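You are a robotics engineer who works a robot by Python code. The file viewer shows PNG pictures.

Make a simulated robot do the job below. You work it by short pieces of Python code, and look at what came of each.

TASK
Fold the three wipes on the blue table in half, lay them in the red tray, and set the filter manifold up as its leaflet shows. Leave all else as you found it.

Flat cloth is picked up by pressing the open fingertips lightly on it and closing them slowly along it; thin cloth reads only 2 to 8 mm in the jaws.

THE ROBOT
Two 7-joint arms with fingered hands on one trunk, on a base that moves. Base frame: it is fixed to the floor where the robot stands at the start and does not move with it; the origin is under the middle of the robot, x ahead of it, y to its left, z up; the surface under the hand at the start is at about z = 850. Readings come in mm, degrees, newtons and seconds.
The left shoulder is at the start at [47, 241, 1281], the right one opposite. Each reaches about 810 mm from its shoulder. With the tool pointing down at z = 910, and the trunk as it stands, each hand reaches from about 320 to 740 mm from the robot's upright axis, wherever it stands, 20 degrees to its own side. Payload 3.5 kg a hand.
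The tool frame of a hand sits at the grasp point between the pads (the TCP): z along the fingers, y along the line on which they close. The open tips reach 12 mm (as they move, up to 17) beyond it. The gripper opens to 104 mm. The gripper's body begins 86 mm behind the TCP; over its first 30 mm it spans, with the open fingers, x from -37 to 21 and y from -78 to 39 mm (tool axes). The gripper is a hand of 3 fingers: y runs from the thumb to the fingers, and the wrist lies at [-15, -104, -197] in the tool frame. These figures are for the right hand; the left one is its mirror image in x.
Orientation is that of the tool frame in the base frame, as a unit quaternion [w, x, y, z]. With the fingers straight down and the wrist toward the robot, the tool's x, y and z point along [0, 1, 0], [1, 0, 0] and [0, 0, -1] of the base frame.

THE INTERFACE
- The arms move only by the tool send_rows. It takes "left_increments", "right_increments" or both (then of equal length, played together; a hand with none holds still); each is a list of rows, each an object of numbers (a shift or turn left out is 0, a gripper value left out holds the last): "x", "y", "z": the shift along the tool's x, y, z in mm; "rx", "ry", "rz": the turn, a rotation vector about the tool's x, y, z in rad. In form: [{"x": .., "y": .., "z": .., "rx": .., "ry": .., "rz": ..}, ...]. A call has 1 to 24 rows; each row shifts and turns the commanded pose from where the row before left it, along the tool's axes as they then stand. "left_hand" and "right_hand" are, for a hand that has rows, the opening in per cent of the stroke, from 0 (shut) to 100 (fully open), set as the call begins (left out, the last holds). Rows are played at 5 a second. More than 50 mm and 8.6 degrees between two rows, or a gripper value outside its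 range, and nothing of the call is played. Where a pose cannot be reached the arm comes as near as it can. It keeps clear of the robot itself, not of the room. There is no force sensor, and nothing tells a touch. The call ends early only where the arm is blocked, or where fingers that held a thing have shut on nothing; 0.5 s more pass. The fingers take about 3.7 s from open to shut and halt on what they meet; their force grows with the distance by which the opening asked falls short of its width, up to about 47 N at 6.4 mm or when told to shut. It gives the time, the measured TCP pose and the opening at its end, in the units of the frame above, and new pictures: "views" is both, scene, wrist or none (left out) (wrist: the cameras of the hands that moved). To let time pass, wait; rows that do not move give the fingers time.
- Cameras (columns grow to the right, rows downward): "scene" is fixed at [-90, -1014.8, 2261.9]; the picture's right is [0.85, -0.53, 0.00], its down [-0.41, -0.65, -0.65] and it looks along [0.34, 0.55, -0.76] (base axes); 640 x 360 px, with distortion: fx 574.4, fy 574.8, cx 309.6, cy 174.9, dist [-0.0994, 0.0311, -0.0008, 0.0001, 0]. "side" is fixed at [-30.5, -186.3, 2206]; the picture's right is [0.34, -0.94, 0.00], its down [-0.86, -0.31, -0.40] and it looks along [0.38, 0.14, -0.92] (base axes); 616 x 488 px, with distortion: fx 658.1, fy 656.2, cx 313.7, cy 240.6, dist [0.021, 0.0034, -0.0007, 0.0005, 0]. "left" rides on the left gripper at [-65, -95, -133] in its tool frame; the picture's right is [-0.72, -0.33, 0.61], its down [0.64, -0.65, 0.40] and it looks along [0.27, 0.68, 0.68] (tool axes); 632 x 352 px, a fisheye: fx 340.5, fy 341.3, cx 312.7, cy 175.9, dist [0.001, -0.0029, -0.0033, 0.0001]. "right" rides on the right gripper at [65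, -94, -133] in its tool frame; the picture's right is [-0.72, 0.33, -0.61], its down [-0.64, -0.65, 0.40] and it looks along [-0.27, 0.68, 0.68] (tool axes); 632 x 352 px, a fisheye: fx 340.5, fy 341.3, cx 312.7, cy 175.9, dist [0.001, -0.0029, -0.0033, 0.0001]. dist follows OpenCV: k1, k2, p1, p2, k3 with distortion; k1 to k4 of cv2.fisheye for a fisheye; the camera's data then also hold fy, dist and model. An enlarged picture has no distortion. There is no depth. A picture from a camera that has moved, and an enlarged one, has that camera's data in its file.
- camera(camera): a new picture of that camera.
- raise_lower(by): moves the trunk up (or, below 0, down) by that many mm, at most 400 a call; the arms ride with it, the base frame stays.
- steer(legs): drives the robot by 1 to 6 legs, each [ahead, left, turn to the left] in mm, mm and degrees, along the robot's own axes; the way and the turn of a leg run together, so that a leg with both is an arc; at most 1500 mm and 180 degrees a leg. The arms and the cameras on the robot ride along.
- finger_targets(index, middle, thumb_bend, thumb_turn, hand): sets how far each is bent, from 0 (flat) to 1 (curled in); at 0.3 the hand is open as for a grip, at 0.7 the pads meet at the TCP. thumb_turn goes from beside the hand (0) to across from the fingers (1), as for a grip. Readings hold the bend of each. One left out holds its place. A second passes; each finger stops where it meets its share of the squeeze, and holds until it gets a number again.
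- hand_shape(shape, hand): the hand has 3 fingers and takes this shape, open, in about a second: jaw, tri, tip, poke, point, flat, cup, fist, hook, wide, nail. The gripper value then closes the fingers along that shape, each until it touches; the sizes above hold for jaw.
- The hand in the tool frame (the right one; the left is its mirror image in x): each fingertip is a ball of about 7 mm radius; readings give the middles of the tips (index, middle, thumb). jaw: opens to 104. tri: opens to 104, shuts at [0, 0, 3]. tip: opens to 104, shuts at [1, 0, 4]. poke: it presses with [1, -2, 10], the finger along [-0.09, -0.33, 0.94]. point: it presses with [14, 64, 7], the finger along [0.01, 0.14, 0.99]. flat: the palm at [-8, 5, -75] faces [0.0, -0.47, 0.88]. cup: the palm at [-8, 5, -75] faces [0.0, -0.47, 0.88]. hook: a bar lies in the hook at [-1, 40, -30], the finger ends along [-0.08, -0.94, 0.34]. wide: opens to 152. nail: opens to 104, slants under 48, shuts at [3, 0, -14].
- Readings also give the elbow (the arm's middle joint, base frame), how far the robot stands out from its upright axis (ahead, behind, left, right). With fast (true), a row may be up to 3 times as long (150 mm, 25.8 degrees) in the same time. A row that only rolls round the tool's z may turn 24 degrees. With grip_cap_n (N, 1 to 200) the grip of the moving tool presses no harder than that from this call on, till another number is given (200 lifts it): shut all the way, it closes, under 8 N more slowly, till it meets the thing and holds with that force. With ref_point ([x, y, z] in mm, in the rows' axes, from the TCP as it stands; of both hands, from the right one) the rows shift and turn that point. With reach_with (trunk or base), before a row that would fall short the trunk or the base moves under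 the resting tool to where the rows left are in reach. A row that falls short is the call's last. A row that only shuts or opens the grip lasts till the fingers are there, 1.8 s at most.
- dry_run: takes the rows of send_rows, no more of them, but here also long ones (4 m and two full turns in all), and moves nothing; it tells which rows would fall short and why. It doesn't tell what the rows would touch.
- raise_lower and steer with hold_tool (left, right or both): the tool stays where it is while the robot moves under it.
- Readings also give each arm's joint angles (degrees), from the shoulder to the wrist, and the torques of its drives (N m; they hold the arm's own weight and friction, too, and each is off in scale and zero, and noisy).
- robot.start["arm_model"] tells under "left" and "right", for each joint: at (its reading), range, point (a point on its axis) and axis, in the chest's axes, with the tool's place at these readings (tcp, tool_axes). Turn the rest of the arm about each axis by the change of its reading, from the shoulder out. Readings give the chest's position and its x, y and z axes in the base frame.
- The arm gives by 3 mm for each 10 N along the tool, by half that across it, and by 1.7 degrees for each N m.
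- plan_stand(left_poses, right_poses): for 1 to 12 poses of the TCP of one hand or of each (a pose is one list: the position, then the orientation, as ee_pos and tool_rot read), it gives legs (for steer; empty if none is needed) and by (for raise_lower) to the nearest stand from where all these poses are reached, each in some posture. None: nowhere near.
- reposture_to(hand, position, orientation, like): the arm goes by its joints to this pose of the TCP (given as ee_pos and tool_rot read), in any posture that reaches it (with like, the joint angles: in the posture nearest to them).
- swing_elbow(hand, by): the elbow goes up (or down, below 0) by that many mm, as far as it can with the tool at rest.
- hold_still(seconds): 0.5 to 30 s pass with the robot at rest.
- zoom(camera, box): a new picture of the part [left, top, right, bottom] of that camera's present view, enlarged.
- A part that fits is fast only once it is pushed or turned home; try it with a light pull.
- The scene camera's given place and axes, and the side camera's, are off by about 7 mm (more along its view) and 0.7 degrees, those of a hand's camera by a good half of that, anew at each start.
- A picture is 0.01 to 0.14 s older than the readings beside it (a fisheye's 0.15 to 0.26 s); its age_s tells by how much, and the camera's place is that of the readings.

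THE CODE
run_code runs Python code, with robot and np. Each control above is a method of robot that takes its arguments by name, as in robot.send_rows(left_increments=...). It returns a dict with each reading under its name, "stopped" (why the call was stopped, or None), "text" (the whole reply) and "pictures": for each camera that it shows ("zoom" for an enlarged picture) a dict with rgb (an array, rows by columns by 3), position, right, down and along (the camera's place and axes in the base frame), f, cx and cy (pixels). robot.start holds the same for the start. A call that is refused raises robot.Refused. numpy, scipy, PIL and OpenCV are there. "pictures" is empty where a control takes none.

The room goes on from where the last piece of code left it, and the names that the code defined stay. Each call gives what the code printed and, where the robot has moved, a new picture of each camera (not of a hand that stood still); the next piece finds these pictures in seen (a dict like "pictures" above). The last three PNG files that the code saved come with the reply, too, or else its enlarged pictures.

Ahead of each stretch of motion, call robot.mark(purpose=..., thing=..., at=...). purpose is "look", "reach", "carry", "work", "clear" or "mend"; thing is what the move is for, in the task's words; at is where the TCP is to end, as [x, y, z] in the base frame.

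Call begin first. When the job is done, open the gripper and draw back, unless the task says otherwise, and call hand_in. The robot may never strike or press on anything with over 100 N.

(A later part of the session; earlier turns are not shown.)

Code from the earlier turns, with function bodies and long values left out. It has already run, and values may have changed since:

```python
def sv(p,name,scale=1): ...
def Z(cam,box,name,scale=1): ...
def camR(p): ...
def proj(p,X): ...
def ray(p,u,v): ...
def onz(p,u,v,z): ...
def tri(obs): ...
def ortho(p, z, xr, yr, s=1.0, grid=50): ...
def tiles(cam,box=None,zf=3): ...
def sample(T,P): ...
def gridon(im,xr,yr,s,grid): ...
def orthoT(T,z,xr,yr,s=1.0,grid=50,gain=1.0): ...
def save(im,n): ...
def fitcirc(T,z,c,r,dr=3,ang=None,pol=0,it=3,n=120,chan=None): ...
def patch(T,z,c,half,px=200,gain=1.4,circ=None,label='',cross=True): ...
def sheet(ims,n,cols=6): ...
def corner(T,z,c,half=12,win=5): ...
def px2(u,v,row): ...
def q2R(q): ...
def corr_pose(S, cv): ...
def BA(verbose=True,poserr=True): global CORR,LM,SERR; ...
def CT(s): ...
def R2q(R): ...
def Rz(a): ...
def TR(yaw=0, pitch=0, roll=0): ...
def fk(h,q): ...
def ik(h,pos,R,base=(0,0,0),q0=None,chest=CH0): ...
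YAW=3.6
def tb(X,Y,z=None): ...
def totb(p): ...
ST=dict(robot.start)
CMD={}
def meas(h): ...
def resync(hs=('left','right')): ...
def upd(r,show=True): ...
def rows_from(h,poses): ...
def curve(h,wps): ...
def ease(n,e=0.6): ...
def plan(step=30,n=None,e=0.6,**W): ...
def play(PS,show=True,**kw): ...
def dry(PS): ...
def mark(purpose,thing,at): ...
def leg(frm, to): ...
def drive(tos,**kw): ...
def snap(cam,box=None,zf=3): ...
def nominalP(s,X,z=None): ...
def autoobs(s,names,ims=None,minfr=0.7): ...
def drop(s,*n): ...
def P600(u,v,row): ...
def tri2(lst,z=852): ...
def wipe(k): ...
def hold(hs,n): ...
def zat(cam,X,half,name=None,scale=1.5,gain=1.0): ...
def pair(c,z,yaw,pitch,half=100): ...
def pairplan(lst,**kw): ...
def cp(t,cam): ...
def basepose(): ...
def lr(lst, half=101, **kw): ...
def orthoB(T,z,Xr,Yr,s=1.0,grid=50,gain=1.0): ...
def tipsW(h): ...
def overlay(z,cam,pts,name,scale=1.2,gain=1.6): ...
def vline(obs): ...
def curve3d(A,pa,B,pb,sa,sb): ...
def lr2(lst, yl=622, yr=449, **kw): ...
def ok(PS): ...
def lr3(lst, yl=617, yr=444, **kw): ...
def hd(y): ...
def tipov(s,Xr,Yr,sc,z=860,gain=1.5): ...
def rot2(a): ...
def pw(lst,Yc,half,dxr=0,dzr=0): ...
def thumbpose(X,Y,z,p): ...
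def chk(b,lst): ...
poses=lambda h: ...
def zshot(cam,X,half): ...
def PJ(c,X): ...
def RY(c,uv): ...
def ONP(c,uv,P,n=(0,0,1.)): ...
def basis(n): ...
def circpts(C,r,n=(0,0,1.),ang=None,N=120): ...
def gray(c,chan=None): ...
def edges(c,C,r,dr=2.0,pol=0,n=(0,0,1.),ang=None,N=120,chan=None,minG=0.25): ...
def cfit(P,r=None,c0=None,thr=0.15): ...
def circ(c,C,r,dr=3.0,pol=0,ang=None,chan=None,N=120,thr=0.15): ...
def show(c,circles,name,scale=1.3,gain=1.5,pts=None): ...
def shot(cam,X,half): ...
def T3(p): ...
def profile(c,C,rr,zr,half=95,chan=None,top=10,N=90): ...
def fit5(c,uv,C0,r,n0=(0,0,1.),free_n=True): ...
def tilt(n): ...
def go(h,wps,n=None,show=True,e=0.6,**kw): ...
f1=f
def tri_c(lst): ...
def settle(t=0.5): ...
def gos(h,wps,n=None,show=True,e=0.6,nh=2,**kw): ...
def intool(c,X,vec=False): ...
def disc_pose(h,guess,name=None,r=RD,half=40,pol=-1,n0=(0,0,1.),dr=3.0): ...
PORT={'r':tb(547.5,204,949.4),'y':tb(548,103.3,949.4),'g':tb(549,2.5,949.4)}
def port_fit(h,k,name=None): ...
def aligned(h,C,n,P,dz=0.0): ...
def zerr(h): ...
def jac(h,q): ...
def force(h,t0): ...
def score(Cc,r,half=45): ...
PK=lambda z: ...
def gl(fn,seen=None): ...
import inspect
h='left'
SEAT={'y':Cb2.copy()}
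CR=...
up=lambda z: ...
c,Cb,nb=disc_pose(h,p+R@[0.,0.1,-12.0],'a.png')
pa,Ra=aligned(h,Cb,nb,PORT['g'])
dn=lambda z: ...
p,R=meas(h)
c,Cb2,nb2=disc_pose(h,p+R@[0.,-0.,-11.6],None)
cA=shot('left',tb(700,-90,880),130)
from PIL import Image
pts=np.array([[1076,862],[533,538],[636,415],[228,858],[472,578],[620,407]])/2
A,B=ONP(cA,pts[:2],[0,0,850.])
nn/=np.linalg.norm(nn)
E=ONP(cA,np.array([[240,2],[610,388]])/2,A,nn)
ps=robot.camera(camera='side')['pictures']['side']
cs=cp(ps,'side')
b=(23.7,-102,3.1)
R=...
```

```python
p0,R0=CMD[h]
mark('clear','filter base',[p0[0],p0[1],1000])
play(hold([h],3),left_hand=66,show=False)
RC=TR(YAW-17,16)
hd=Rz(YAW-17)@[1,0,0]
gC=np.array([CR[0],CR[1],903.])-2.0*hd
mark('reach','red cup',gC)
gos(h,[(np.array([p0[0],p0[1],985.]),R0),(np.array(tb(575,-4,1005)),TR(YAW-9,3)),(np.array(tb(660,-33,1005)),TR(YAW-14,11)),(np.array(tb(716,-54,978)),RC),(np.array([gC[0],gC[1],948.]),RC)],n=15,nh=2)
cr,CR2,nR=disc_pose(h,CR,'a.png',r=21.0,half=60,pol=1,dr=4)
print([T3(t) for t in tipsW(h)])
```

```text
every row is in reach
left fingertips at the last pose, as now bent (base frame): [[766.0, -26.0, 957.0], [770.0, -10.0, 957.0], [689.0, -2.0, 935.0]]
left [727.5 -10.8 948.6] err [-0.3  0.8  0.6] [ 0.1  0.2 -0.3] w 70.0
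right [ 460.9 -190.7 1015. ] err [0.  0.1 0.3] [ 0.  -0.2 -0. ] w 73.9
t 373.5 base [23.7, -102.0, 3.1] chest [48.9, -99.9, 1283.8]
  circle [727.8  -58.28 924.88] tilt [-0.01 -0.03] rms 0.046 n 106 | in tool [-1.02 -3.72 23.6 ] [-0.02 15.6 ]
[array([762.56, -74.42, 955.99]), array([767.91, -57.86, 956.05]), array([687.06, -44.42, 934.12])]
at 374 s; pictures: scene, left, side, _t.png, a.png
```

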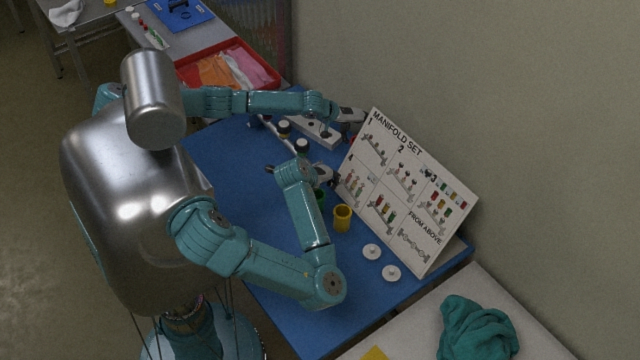

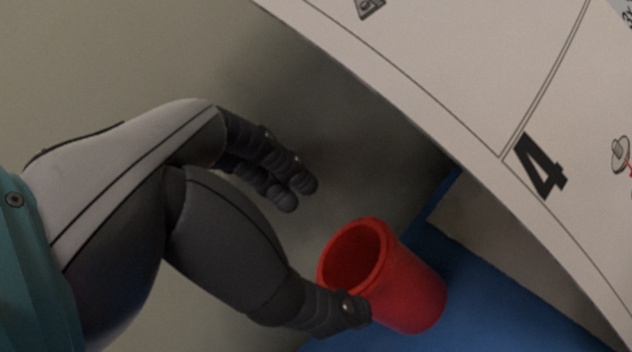

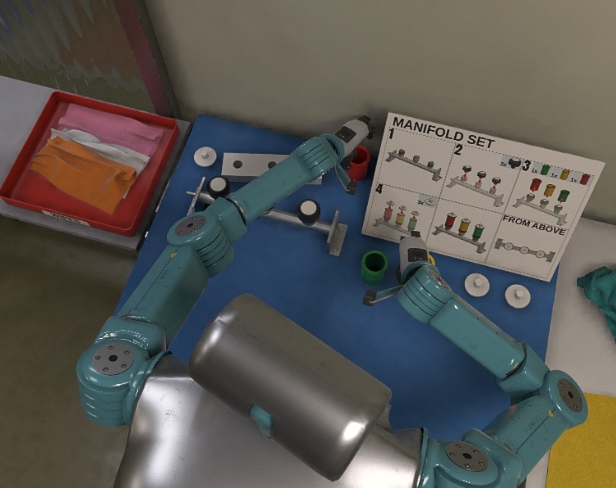

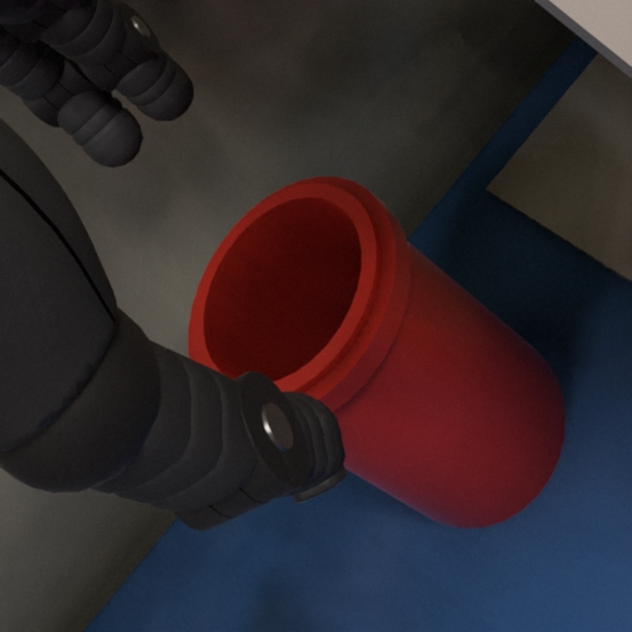

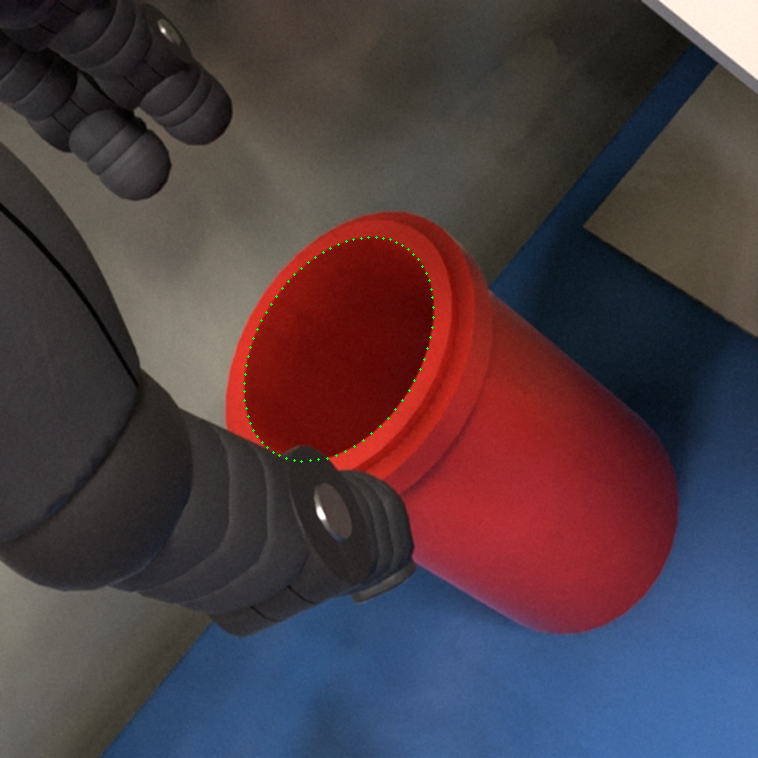

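```python
gC=np.array([CR2[0],CR2[1],902.])-1.2*hd-1.6*RC[:,0]; gC[2]=902
mark('reach','red cup',gC)
gos(h,[(np.array([gC[0],gC[1],932.]),RC),(gC,RC)],n=7,nh=1,show=False)
r=play(hold([h],6),left_hand=0,grip_cap_n=15)
print([T3(t) for t in tipsW(h)])
cr,CR3,nR3=disc_pose(h,CR2,'a.png',r=21.0,half=60,pol=1,dr=5)
```

```text
every row is in reach
left fingertips at the last pose, as now bent (base frame): [[767.0, -29.0, 911.0], [771.0, -12.0, 911.0], [690.0, -4.0, 889.0]]
left [728.9 -13.6 903.2] err [0.4 0.1 1.2] [ 0.1  0.2 -0.3] w 40.6
right [ 460.9 -190.8 1014.9] err [0.  0.  0.2] [ 0.  -0.2 -0. ] w 73.9
t 377.9 base [23.7, -102.0, 3.1] chest [48.8, -100.0, 1283.8]
[array([749.12, -72.74, 906.46]), array([753.15, -55.87, 906.55]), array([697.73, -50.56, 891.96])]
  circle [727.94 -58.39 925.43] tilt [-2.85  1.52] rms 0.047 n 46 | in tool [  1.31   7.   -21.12] [ 0.61 12.52]
at 378 s; pictures: scene, left, side, _t.png, a.png
```

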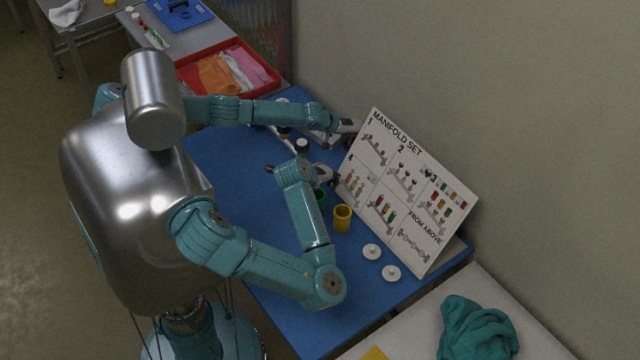

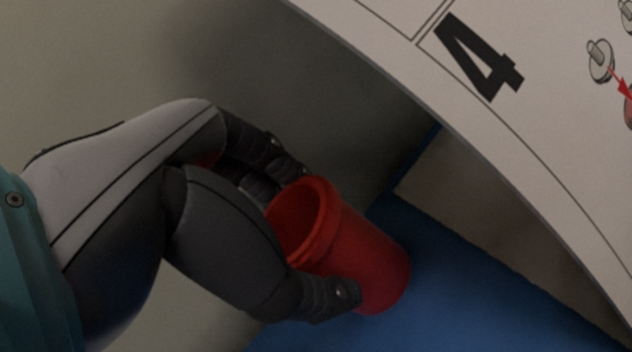

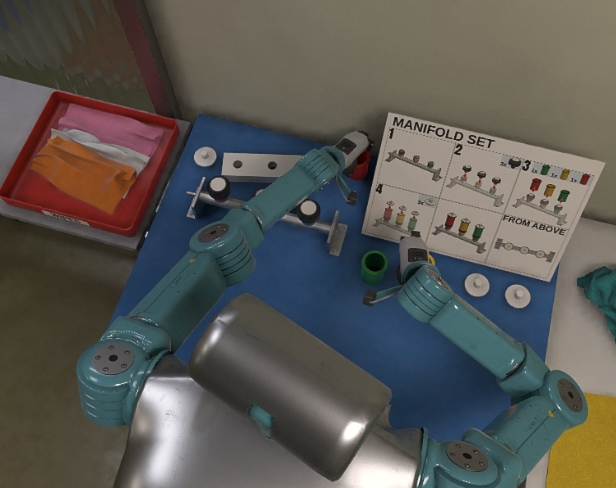

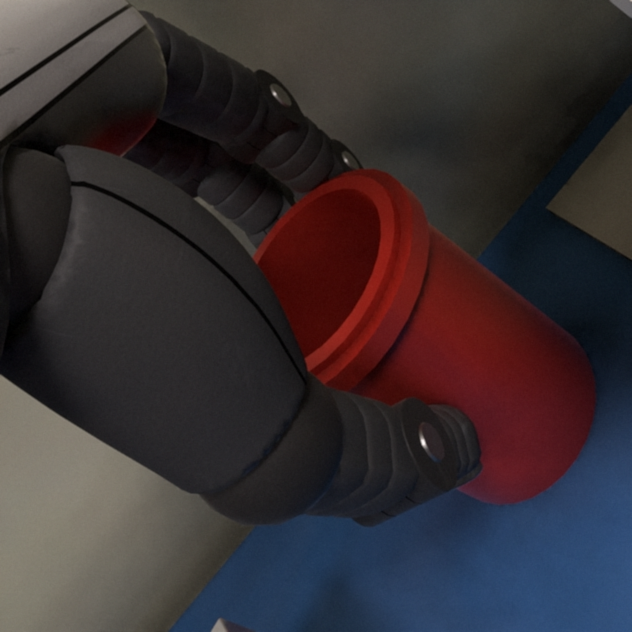

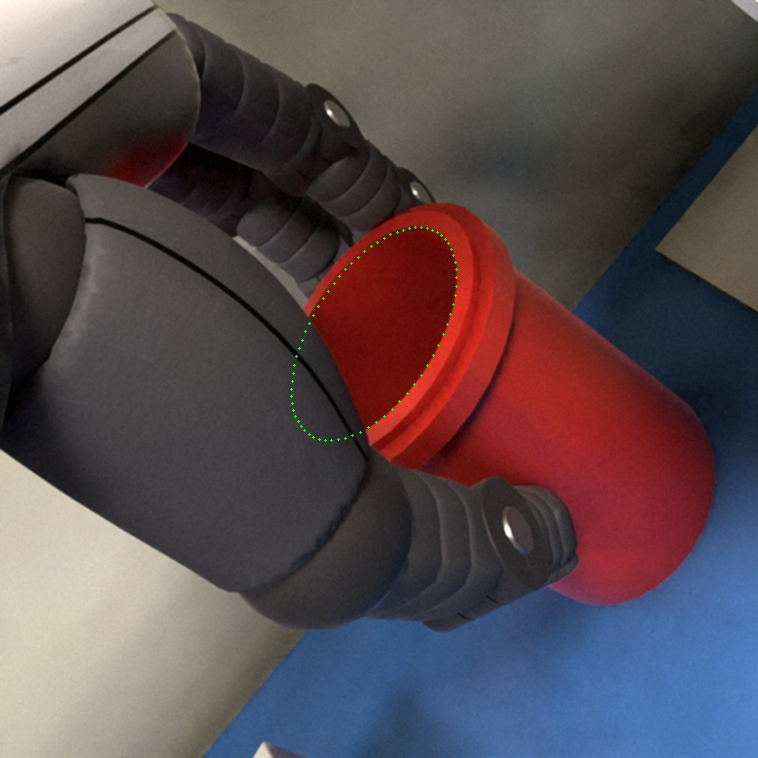

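```python
from scipy.optimize import least_squares
from scipy.ndimage import map_coordinates, gaussian_filter
def basis(n):
    a=np.cross([0,1.,0],n); a/=np.linalg.norm(a); return a,np.cross(n,a)
def colmap(c,k):
    im=gaussian_filter(c['rgb'].astype(float),(0.8,0.8,0))+4; R_,G_,B_=im[...,0],im[...,1],im[...,2]; S=R_+G_+B_
    return {'r':(R_-G_)/S,'y':((R_+G_)/2-B_)/S,'g':(G_-np.maximum(R_,B_))/S}[k]
def cup_model(c,C,n,H,ro):
    a,b=basis(n); v=c['position']-C; vx,vy=v@a,v@b; d=np.hypot(vx,vy); ph=np.arctan2(vy,vx); al=np.arccos(ro/d)
    out=[]
    for s in (1,-1):
        u=np.cos(ph+s*al)*a+np.sin(ph+s*al)*b
        for t in np.linspace(16,H-3,28): out.append((C-t*n+ro*u, n))
    for th in np.linspace(ph-al+0.08,ph+al-0.08,50):
        u=np.cos(th)*a+np.sin(th)*b; out.append((C-H*n+ro*u, np.cross(n,u)))
    nb=len(out)
    for th in np.linspace(0,2*np.pi,72,endpoint=False):
        u=np.cos(th)*a+np.sin(th)*b; out.append((C+21.0*u, np.cross(n,u)))
    P=np.array([o[0] for o in out]); T=np.array([o[1] for o in out])
    uv=proj(c,P); t=proj(c,P+0.2*T)-uv; t/=np.linalg.norm(t,axis=1)[:,None]; N=np.c_[-t[:,1],t[:,0]]
    ref=np.vstack([np.repeat(proj(c,C-0.6*H*n),nb,0),np.repeat(proj(c,C),len(P)-nb,0)])
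    N*=np.sign(((uv-ref)*N).sum(1))[:,None]
    return uv,N,nb
def cup_fit(c,k,C0,n0,H=75.3,ro=24.5,freeH=False,fixpose=False,name=None,Ws=(22,10,5,3)):
    M=colmap(c,k); L=np.log(gaussian_filter(c['rgb'].astype(float).sum(2),0.8)+20)
    x=np.r_[C0,np.array(n0[:2])/n0[2],H,ro]
    def un(x): n=np.r_[x[3:5],1.]; return x[:3],n/np.linalg.norm(n),x[5],x[6]
    free=([] if fixpose else [0,1,2,3,4])+([5,6] if freeH else [])
    for W in Ws:
        uv,N,nb=cup_model(c,*un(x)); s=np.arange(-W,W+.01,0.5); Q=uv[:,None,:]+N[:,None,:]*s[None,:,None]
        sm=lambda I,o:map_coordinates(I,[Q[...,1]+N[:,1:2]*o,Q[...,0]+N[:,0:1]*o],order=1,mode='nearest')
        G=sm(M,-1.5)-sm(M,1.5); G2=(sm(L,1.5)-sm(L,-1.5))*(np.minimum(sm(M,3),sm(M,-3))>0.12)
        G[nb:]=G2[nb:]; j=G.argmax(1); gm=G.max(1); i=np.arange(len(uv))
        w=np.clip(G-0.6*gm[:,None],0,None)*(np.abs(s[None,:]-s[j][:,None])<3); so=(w*s).sum(1)/(w.sum(1)+1e-9)
        E=uv+N*so[:,None]; good=(gm>np.where(i<nb,0.07,0.06))&(np.abs(s[j])<W)&(E.min(1)>3)&(E.max(1)<c['rgb'].shape[0]-3)
        def res(y):
            z=x.copy(); z[free]=y; u,Nn,_=cup_model(c,*un(z)); return ((E-u)*Nn).sum(1)[good]
        so_=least_squares(res,x[free],loss='cauchy',f_scale=max(0.6,W/6),x_scale=np.array([1,1,1,.02,.02,1,1])[free]); x[free]=so_.x
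    rr=so_.fun; inl=np.abs(rr)<1.2; C_,n_,H_,ro_=un(x); gi=np.where(good)[0]
    print(' cup top',T3(C_),'bottom',T3(C_-H_*n_),'tilt',tilt(n_),'H,ro',round(H_,2),round(ro_,2),'rms px',round(float(np.sqrt(np.mean(rr[inl]**2))),2),'inl sides/bottom/bore',[int((inl&m).sum()) for m in (gi<28,(gi>=28)&(gi<56),(gi>=56)&(gi<nb),gi>=nb)])
    if 'tool' in c: print('   in tool',np.round(intool(c,C_),2),np.round(np.degrees(intool(c,n_,True)[:2]),2))
    if name:
        import cv2
        im=cv2.resize(np.clip(c['rgb']*1.6,0,255).astype(np.uint8),None,fx=1.3,fy=1.3); u,_,_=cup_model(c,*un(x))
        for q in u: cv2.circle(im,tuple(np.round((q+.5)*1.3-.5).astype(int).tolist()),1,(0,255,255),-1)
        Image.fromarray(im).save(name)
    return C_,n_
cup_fit(cA,'r',CR2,np.array([0,0,1.]),freeH=True,name='b.png',Ws=(8,5,3))
CT3,nT3=cup_fit(cr,'r',CR3,nR3,name='a.png')
cup_fit(cr,'r',CT3,nT3,freeH=True,Ws=(5,3))
```

```text
cup top [731.91 -58.46 922.16] bottom [731.79 -58.59 846.62] tilt [0.1  0.09] H,ro 75.54 24.97 rms px 0.32 inl sides/bottom/bore [27, 28, 50, 72]
   in tool [-35.23 188.97  43.88] [-0.01  1.22]
 cup top [726.12 -58.47 926.83] bottom [730.46 -59.88 851.66] tilt [-3.3   1.08] H,ro 75.3 24.5 rms px 0.34 inl sides/bottom/bore [27, 2, 50, 47]
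   in tool [  0.69   5.74 -22.93] [ 0.06 12.23]
 cup top [725.74 -58.49 927.02] bottom [729.86 -59.94 852.45] tilt [-3.16  1.11] H,ro 74.7 24.52 rms px 0.28 inl sides/bottom/bore [27, 2, 50, 47]
   in tool [  0.57   5.45 -23.22] [ 0.14 12.35]
at 378 s; pictures: b.png, a.png
```

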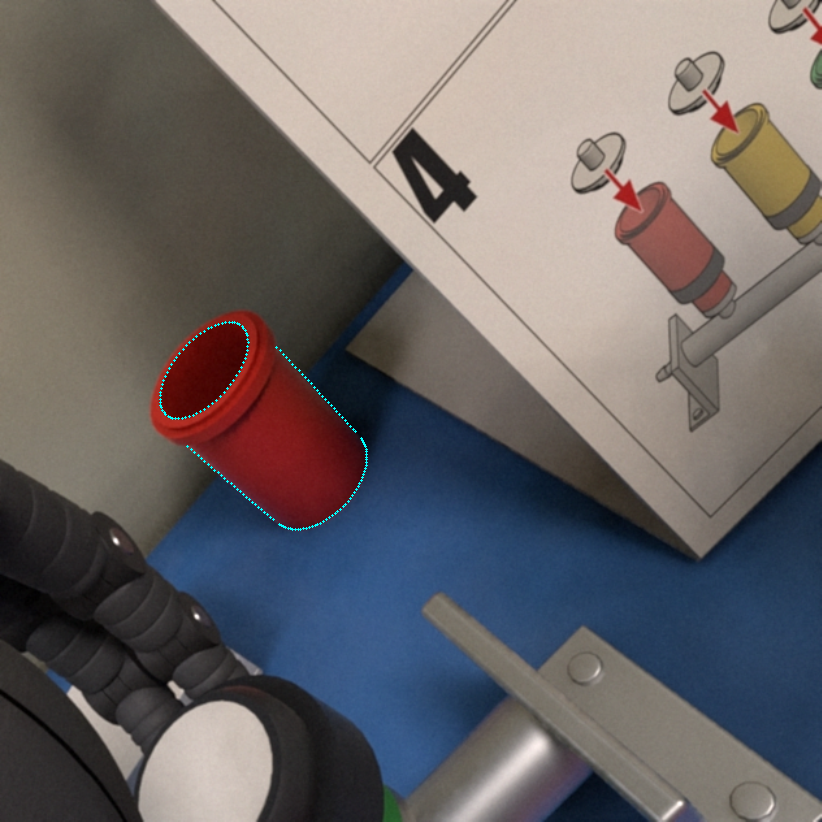

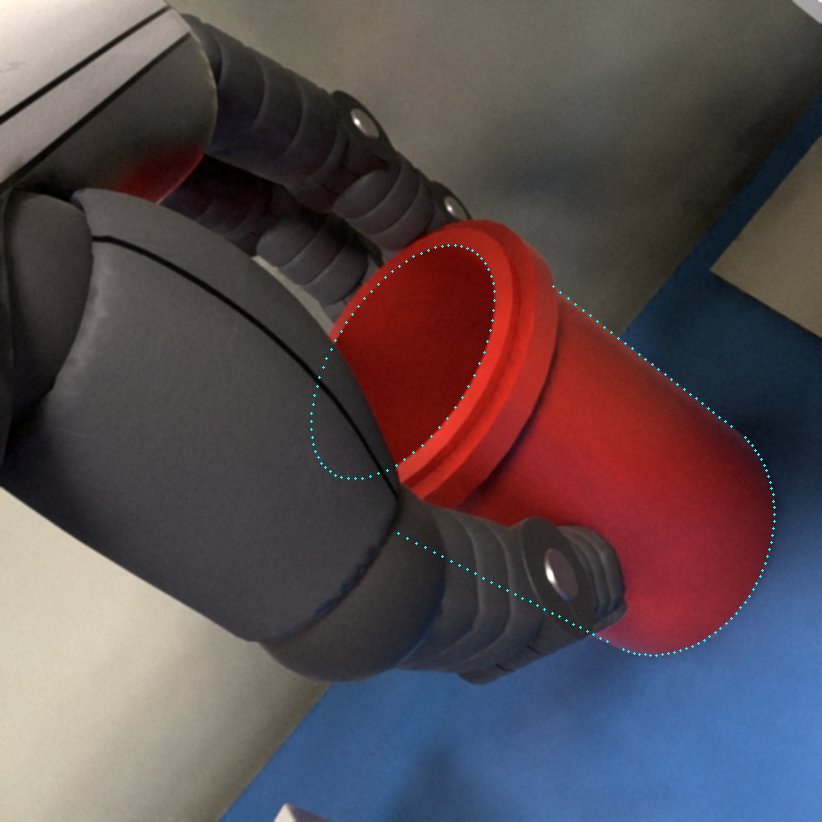

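```python
p0,R0=CMD[h]; pm,Rm_=meas(h)
Cl=Rm_.T@(CT3-pm); nl=Rm_.T@nT3
Rt=TR(YAW+0,12.3)
SEAT['r']=np.array(tb(547.6,203.9,973.7))
top=np.array([SEAT['r'][0],SEAT['r'][1],986+75.]); pt_=top-Rt@Cl
print(pt_, tilt(Rt@nl))
mark('carry','red cup',[pt_[0],pt_[1],1018])
wps=[(p0+[0,0,20],R0),(np.array(tb(718,-52,965)),R0),(np.array(tb(685,-5,1020)),TR(YAW-13,15)),(np.array(tb(625,110,1050)),TR(YAW-6,13.5)),(np.array(tb(562,192,1050)),Rt),(pt_,Rt)]
gos(h,wps,n=20,nh=2)
p,R=meas(h); cc=shot(h,p+R@Cl-[0,0,50],70); CTh,nTh=cup_fit(cc,'r',p+R@Cl,R@nl,H=75.,name='a.png')
print(ST['left_joint angles'] if 'left_joint angles' in ST else '')
```

```text
[ 533.04257195  237.14579288 1037.37475941] [0.02 0.06]
every row is in reach
left fingertips at the last pose, as now bent (base frame): [[560.0, 233.0, 1040.0], [557.0, 251.0, 1039.0], [503.0, 236.0, 1028.0]]
left [ 533.7  238.1 1038.3] err [0.7 1.  0.9] [ 0.1  0.1 -0.2] w 39.3
right [ 461.1 -190.9 1014.9] err [ 0.2 -0.1  0.2] [ 0.1 -0.1  0. ] w 73.9
t 382.4 base [23.7, -102.0, 3.1] chest [49.2, -100.0, 1283.0]
 cup top [ 547.23  203.91 1061.94] bottom [546.91 203.64 986.95] tilt [0.24 0.21] H,ro 75.0 24.5 rms px 0.37 inl sides/bottom/bore [16, 3, 31, 46]
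   in tool [ -0.16   4.63 -23.19] [ 0.34 12.34]
[52.8, 64.7, -54.3, 116.0, 36.0, -61.6, 53.9]
at 382 s; pictures: scene, left, side, _t.png, a.png
```

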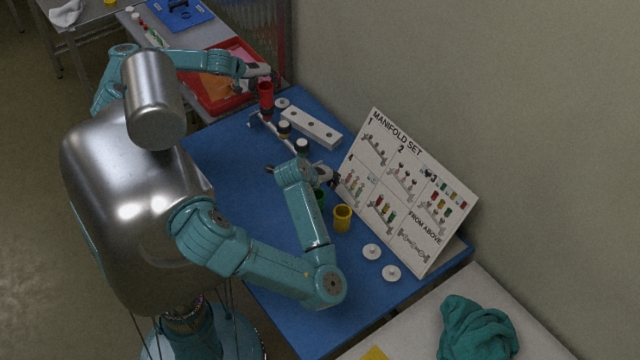

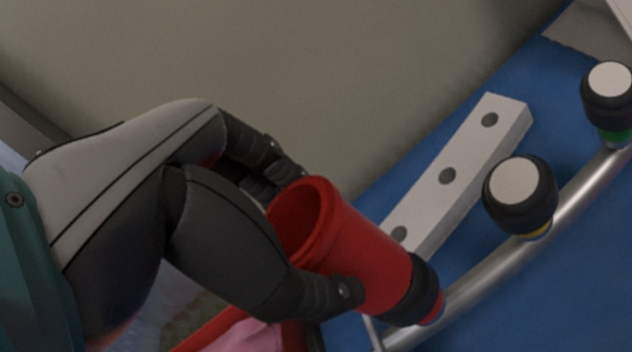

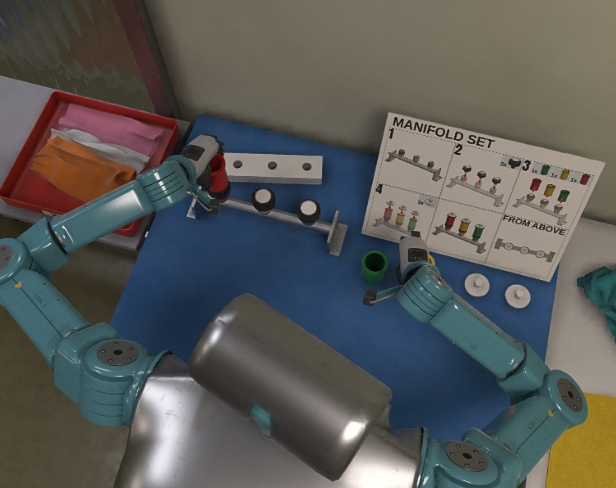

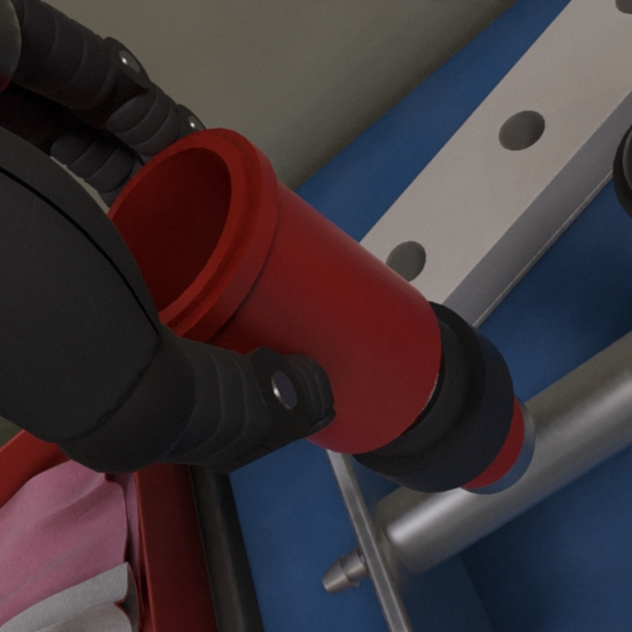

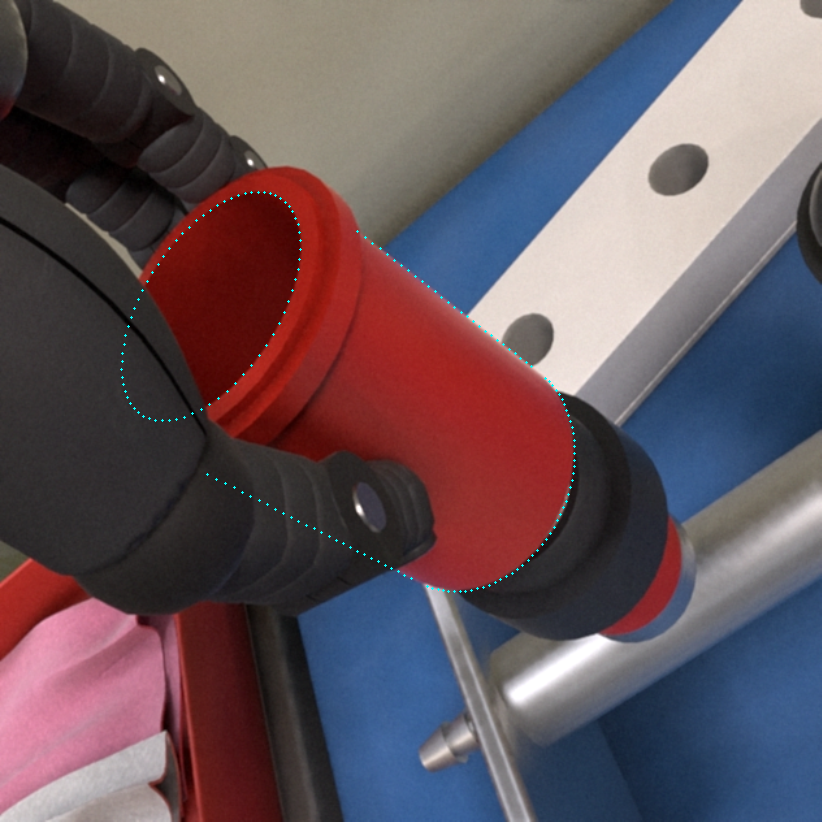

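```python
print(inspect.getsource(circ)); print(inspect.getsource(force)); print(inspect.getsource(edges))
cb=shot(h,SEAT['r']-[0,0,12],38)
S=SEAT['r']
f1=circ(cb,[S[0],S[1],949.2],25.0,dr=2.0); f2=circ(cb,[S[0],S[1],965.4],25.0,dr=2.0)
for f in (f1,f2): print(T3(f['C']),f['r'],f['rms'],f['frac'])
show(cb,[(np.array([S[0],S[1],949.2]),25.),(np.array([S[0],S[1],965.4]),25.),(np.array([S[0],S[1],965.4]),20.7),(S,16.1)],'a.png',1.4,2.6)
_=disc_pose(h,SEAT['y'],None)
print(T3(SEAT['y']))
```

```text
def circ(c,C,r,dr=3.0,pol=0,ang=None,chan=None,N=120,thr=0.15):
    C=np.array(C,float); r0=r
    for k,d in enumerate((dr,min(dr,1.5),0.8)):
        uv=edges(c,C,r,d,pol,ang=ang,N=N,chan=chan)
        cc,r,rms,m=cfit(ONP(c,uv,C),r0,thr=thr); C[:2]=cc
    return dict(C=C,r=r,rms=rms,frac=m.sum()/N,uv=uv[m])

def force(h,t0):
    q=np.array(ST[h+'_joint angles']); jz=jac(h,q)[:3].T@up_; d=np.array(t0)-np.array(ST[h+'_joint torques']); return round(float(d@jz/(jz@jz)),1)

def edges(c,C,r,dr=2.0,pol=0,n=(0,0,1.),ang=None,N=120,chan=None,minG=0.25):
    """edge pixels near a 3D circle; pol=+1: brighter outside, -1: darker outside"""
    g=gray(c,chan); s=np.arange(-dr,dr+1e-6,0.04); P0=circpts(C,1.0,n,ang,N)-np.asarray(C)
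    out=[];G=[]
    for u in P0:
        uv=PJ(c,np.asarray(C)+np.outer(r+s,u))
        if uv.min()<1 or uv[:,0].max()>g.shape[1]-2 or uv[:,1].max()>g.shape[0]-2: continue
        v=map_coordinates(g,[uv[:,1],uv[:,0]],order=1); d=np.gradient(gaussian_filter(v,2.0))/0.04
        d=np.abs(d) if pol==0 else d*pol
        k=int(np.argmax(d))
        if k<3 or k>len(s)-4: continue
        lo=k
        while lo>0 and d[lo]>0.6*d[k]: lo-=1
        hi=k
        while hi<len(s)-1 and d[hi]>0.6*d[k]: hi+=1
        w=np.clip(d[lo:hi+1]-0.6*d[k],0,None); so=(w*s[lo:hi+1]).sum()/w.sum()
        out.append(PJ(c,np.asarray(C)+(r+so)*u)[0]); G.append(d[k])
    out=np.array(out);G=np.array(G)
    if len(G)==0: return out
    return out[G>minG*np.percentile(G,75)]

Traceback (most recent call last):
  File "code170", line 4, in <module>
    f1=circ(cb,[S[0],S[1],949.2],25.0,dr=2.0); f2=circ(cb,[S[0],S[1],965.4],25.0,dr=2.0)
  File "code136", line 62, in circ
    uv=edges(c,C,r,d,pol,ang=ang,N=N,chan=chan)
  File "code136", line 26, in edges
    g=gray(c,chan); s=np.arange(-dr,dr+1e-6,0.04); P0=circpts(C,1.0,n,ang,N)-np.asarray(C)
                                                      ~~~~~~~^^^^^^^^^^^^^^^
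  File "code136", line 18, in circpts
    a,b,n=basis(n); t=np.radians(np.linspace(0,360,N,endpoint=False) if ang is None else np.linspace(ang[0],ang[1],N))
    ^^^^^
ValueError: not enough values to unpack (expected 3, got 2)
at 382 s; pictures: _t.png
```

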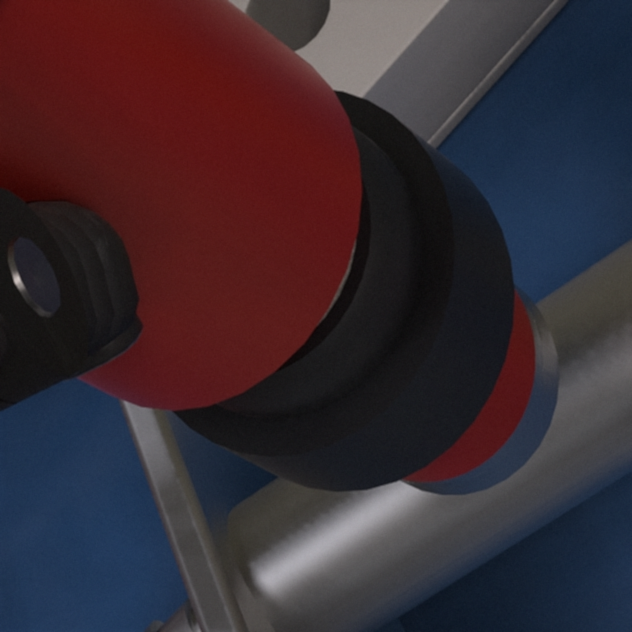

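```python
def basis(n):
    n=np.asarray(n,float); n=n/np.linalg.norm(n); a=np.cross([0,1.,0],n); a/=np.linalg.norm(a); return a,np.cross(n,a),n
src=inspect.getsource(cup_model).replace("a,b=basis(n);","a,b,_=basis(n);"); exec(src)
f1=circ(cb,[S[0],S[1],949.2],25.0,dr=2.0); f2=circ(cb,[S[0],S[1],965.4],25.0,dr=2.0)
for f in (f1,f2): print(T3(f['C']),f['r'],f['rms'],f['frac'])
show(cb,[(np.array([S[0],S[1],949.2]),25.),(np.array([S[0],S[1],965.4]),25.),(np.array([S[0],S[1],965.4]),20.7),(S,16.1)],'a.png',1.4,2.6)
_=disc_pose(h,SEAT['y'],None)
print(T3(SEAT['y']))
```

```text
[548.37 203.25 949.2 ] 25.102034671186253 0.09617011438920191 0.5083333333333333
[548.35 203.16 965.4 ] 25.046662014414082 0.10637902587004729 0.5333333333333333
  circle [548.08 102.61 973.18] tilt [-0.07  0.  ] rms 0.023 n 120 | in tool [-101.65  -12.81   63.62] [ 0.13 12.03]
[548.48 103.63 973.71]
at 382 s; pictures: a.png, _t.png
```

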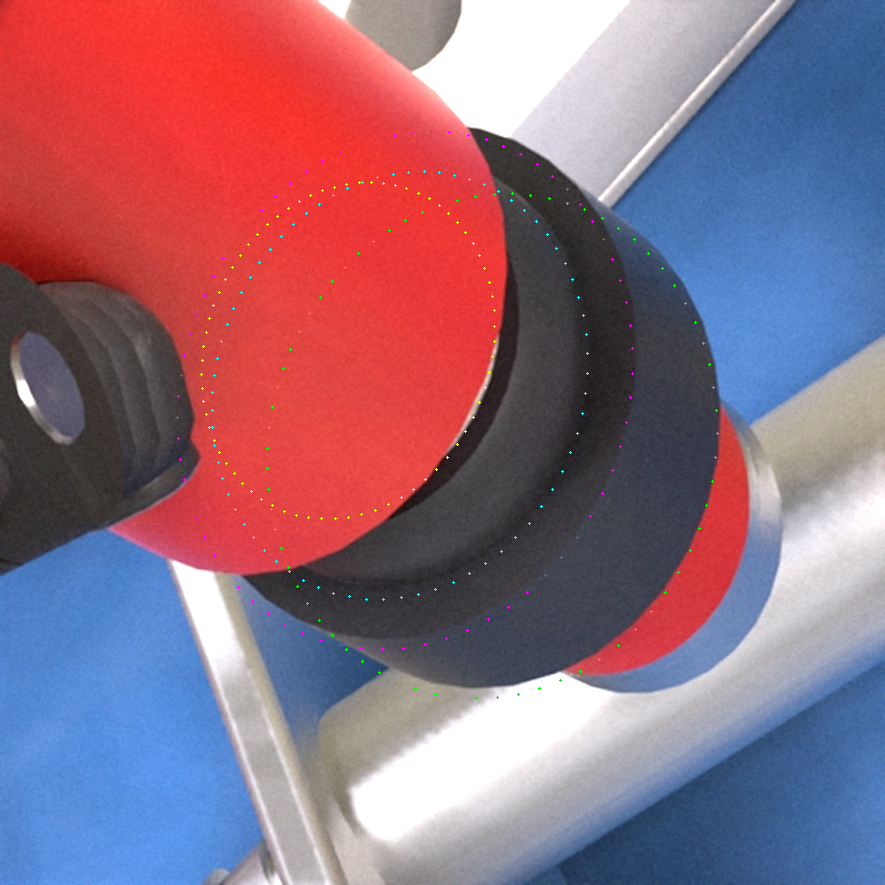

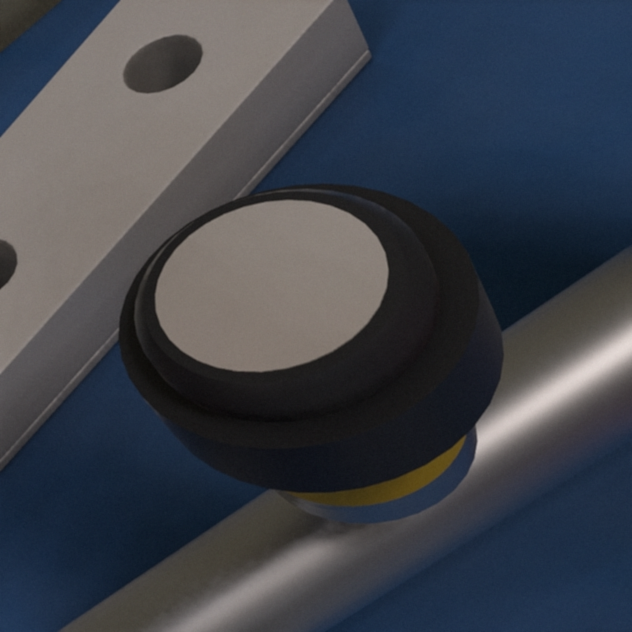

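```python
Bc=CTh-75*nTh
pa,Ra=aligned(h,Bc,nTh,np.array(tb(548.2,203.3,0)))
zs=pa[2]-(Bc[2]-965.4)
mark('carry','red cup',[pa[0],pa[1],zs])
dn=lambda z:(np.array([pa[0],pa[1],z]),Ra)
T0=list(ST[h+'_joint torques'])
gos(h,[dn(zs+15),dn(zs+7),dn(zs-1.0)],n=10,nh=2)
print('F',force(h,T0),'zs',zs)
p,R=meas(h); cc=shot(h,p+R@Cl-[0,0,50],70); CT2,nT2=cup_fit(cc,'r',p+R@Cl,R@nl,H=75.,name='a.png')
zat(h,S-[0,0,5],38,'b.png',gain=2.2)
```

```text
every row is in reach
left fingertips at the last pose, as now bent (base frame): [[561.0, 234.0, 1017.0], [558.0, 250.0, 1017.0], [504.0, 235.0, 1005.0]]
left [ 534.7  237.1 1016.9] err [0.6 0.4 2.1] [-0.2 -0.1 -0.3] w 39.6
right [ 460.8 -190.9 1015. ] err [-0.1 -0.1  0.3] [ 0.  -0.2 -0. ] w 73.9
t 384.9 base [23.7, -102.0, 3.1] chest [48.8, -100.1, 1283.0]
F 3.4 zs 1015.82678876408
 cup top [ 548.12  203.72 1041.16] bottom [547.7  203.41 966.16] tilt [0.32 0.24] H,ro 75.0 24.5 rms px 0.33 inl sides/bottom/bore [14, 3, 50, 46]
   in tool [  0.67   4.88 -23.76] [ 0.28 12.8 ]
at 385 s; pictures: scene, left, side, _t.png, a.png, b.png
```

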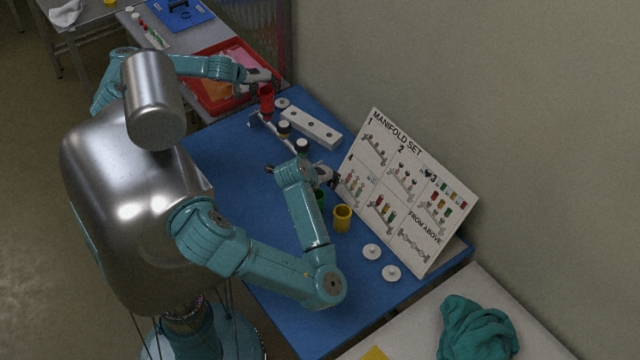

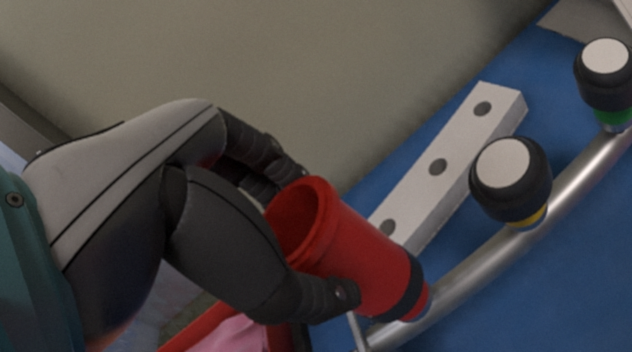

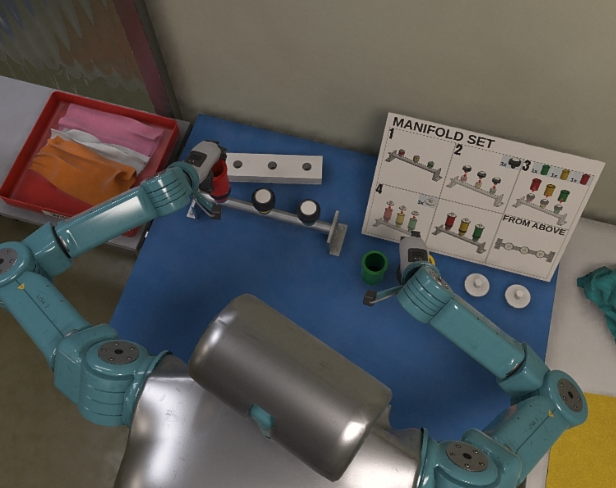

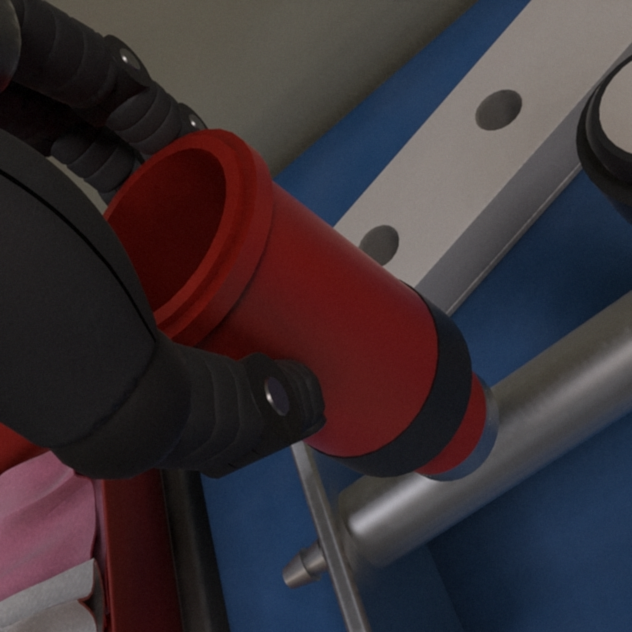

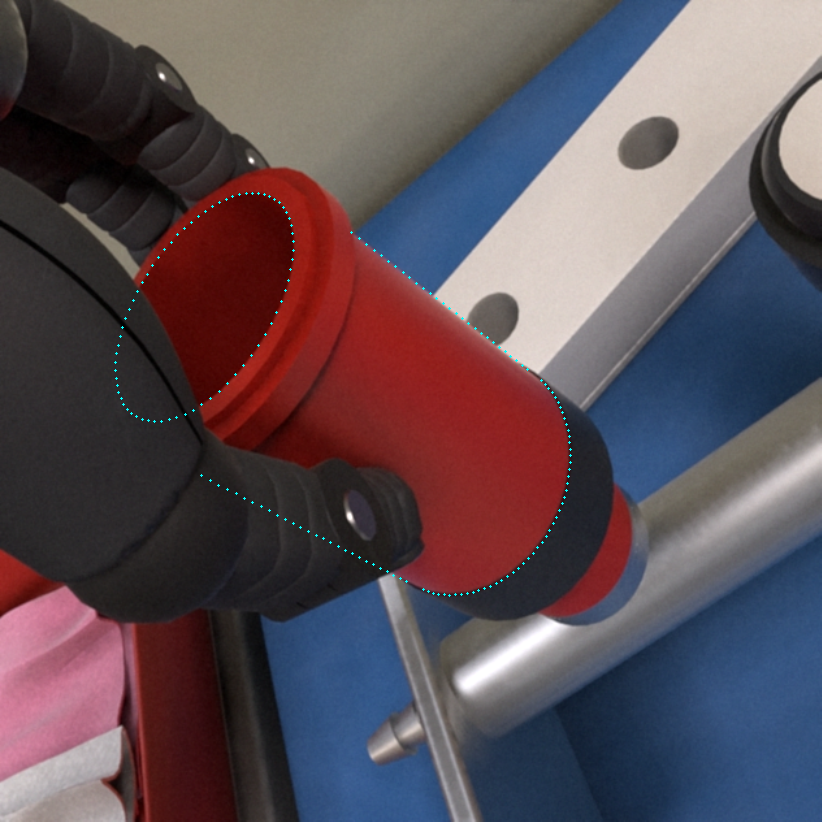

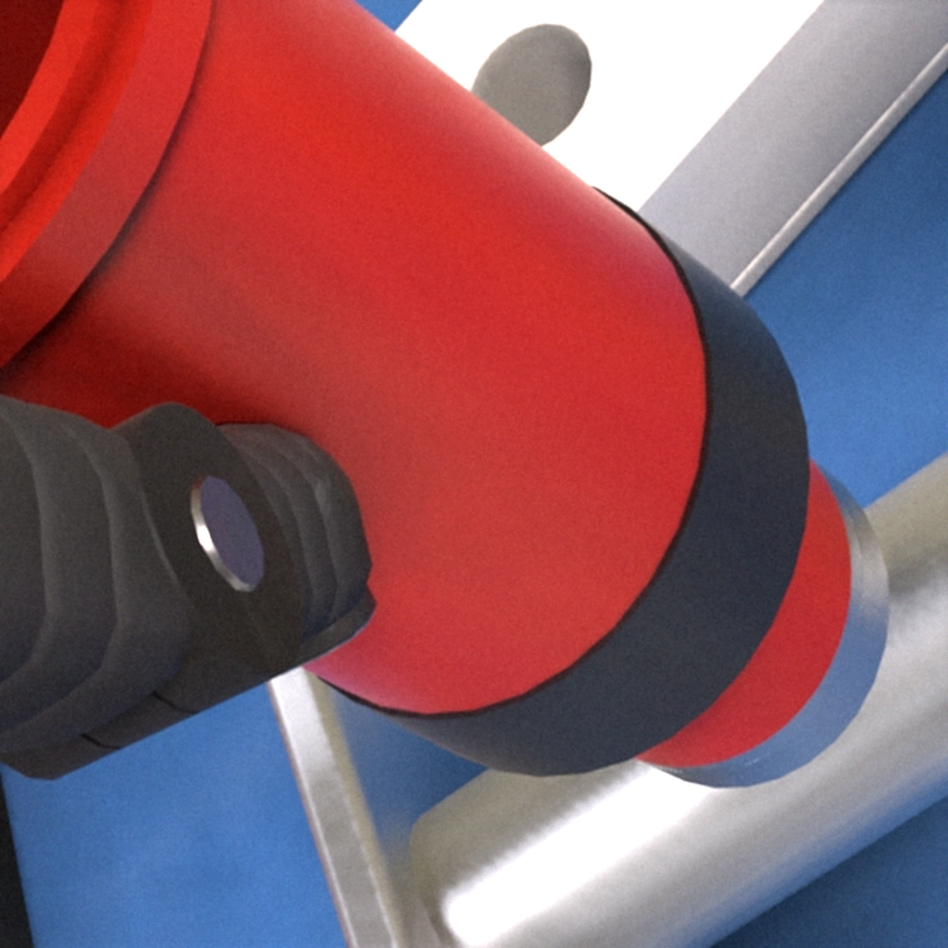

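```python
CUP={'r':CT2.copy()}
p0,R0=CMD[h]
mark('clear','red cup',[p0[0],p0[1],1075])
play(hold([h],3),left_hand=68,show=False)
RL=TR(YAW-25,1.2)
L3=np.array(tb(665,294,861))
for z in (1000,940,874):
    print(ik('left',np.array([L3[0],L3[1],z]),RL,base=(23.7,-102,3.1))[:2])
gos(h,[(p0+[0,0,25],R0),(p0+[0,0,60],R0)],n=5,nh=2,show=False)
p,R=meas(h); cc=shot(h,CT2-[0,0,35],70); CT2b,nT2b=cup_fit(cc,'r',CT2,np.array([0,0,1.]),H=75.,name='a.png')
Z('side',[150,110,330,240],'b.png',1.5)
Z('side',[340,220,560,330],'c.png',1.5)
```

```text
(array([ 61.,  24.,   3.,  45.,  37., -76., -44.]), 0.0)
(array([ 60.,  22.,   5.,  35.,  37., -67., -50.]), 0.0)
(array([ 66.,  21.,  11.,  11.,  35., -52., -65.]), 5.6)
every row is in reach
left fingertips at the last pose, as now bent (base frame): [[577.0, 234.0, 1080.0], [576.0, 251.0, 1081.0], [493.0, 235.0, 1063.0]]
 cup top [ 548.99  204.   1041.08] bottom [548.36 203.65 966.09] tilt [0.48 0.27] H,ro 75.0 24.5 rms px 0.4 inl sides/bottom/bore [7, 18, 49, 60]
   in tool [ 0.12 -6.79 33.13] [ 0.47 12.81]
at 388 s; pictures: scene, left, side, a.png, b.png, c.png
```

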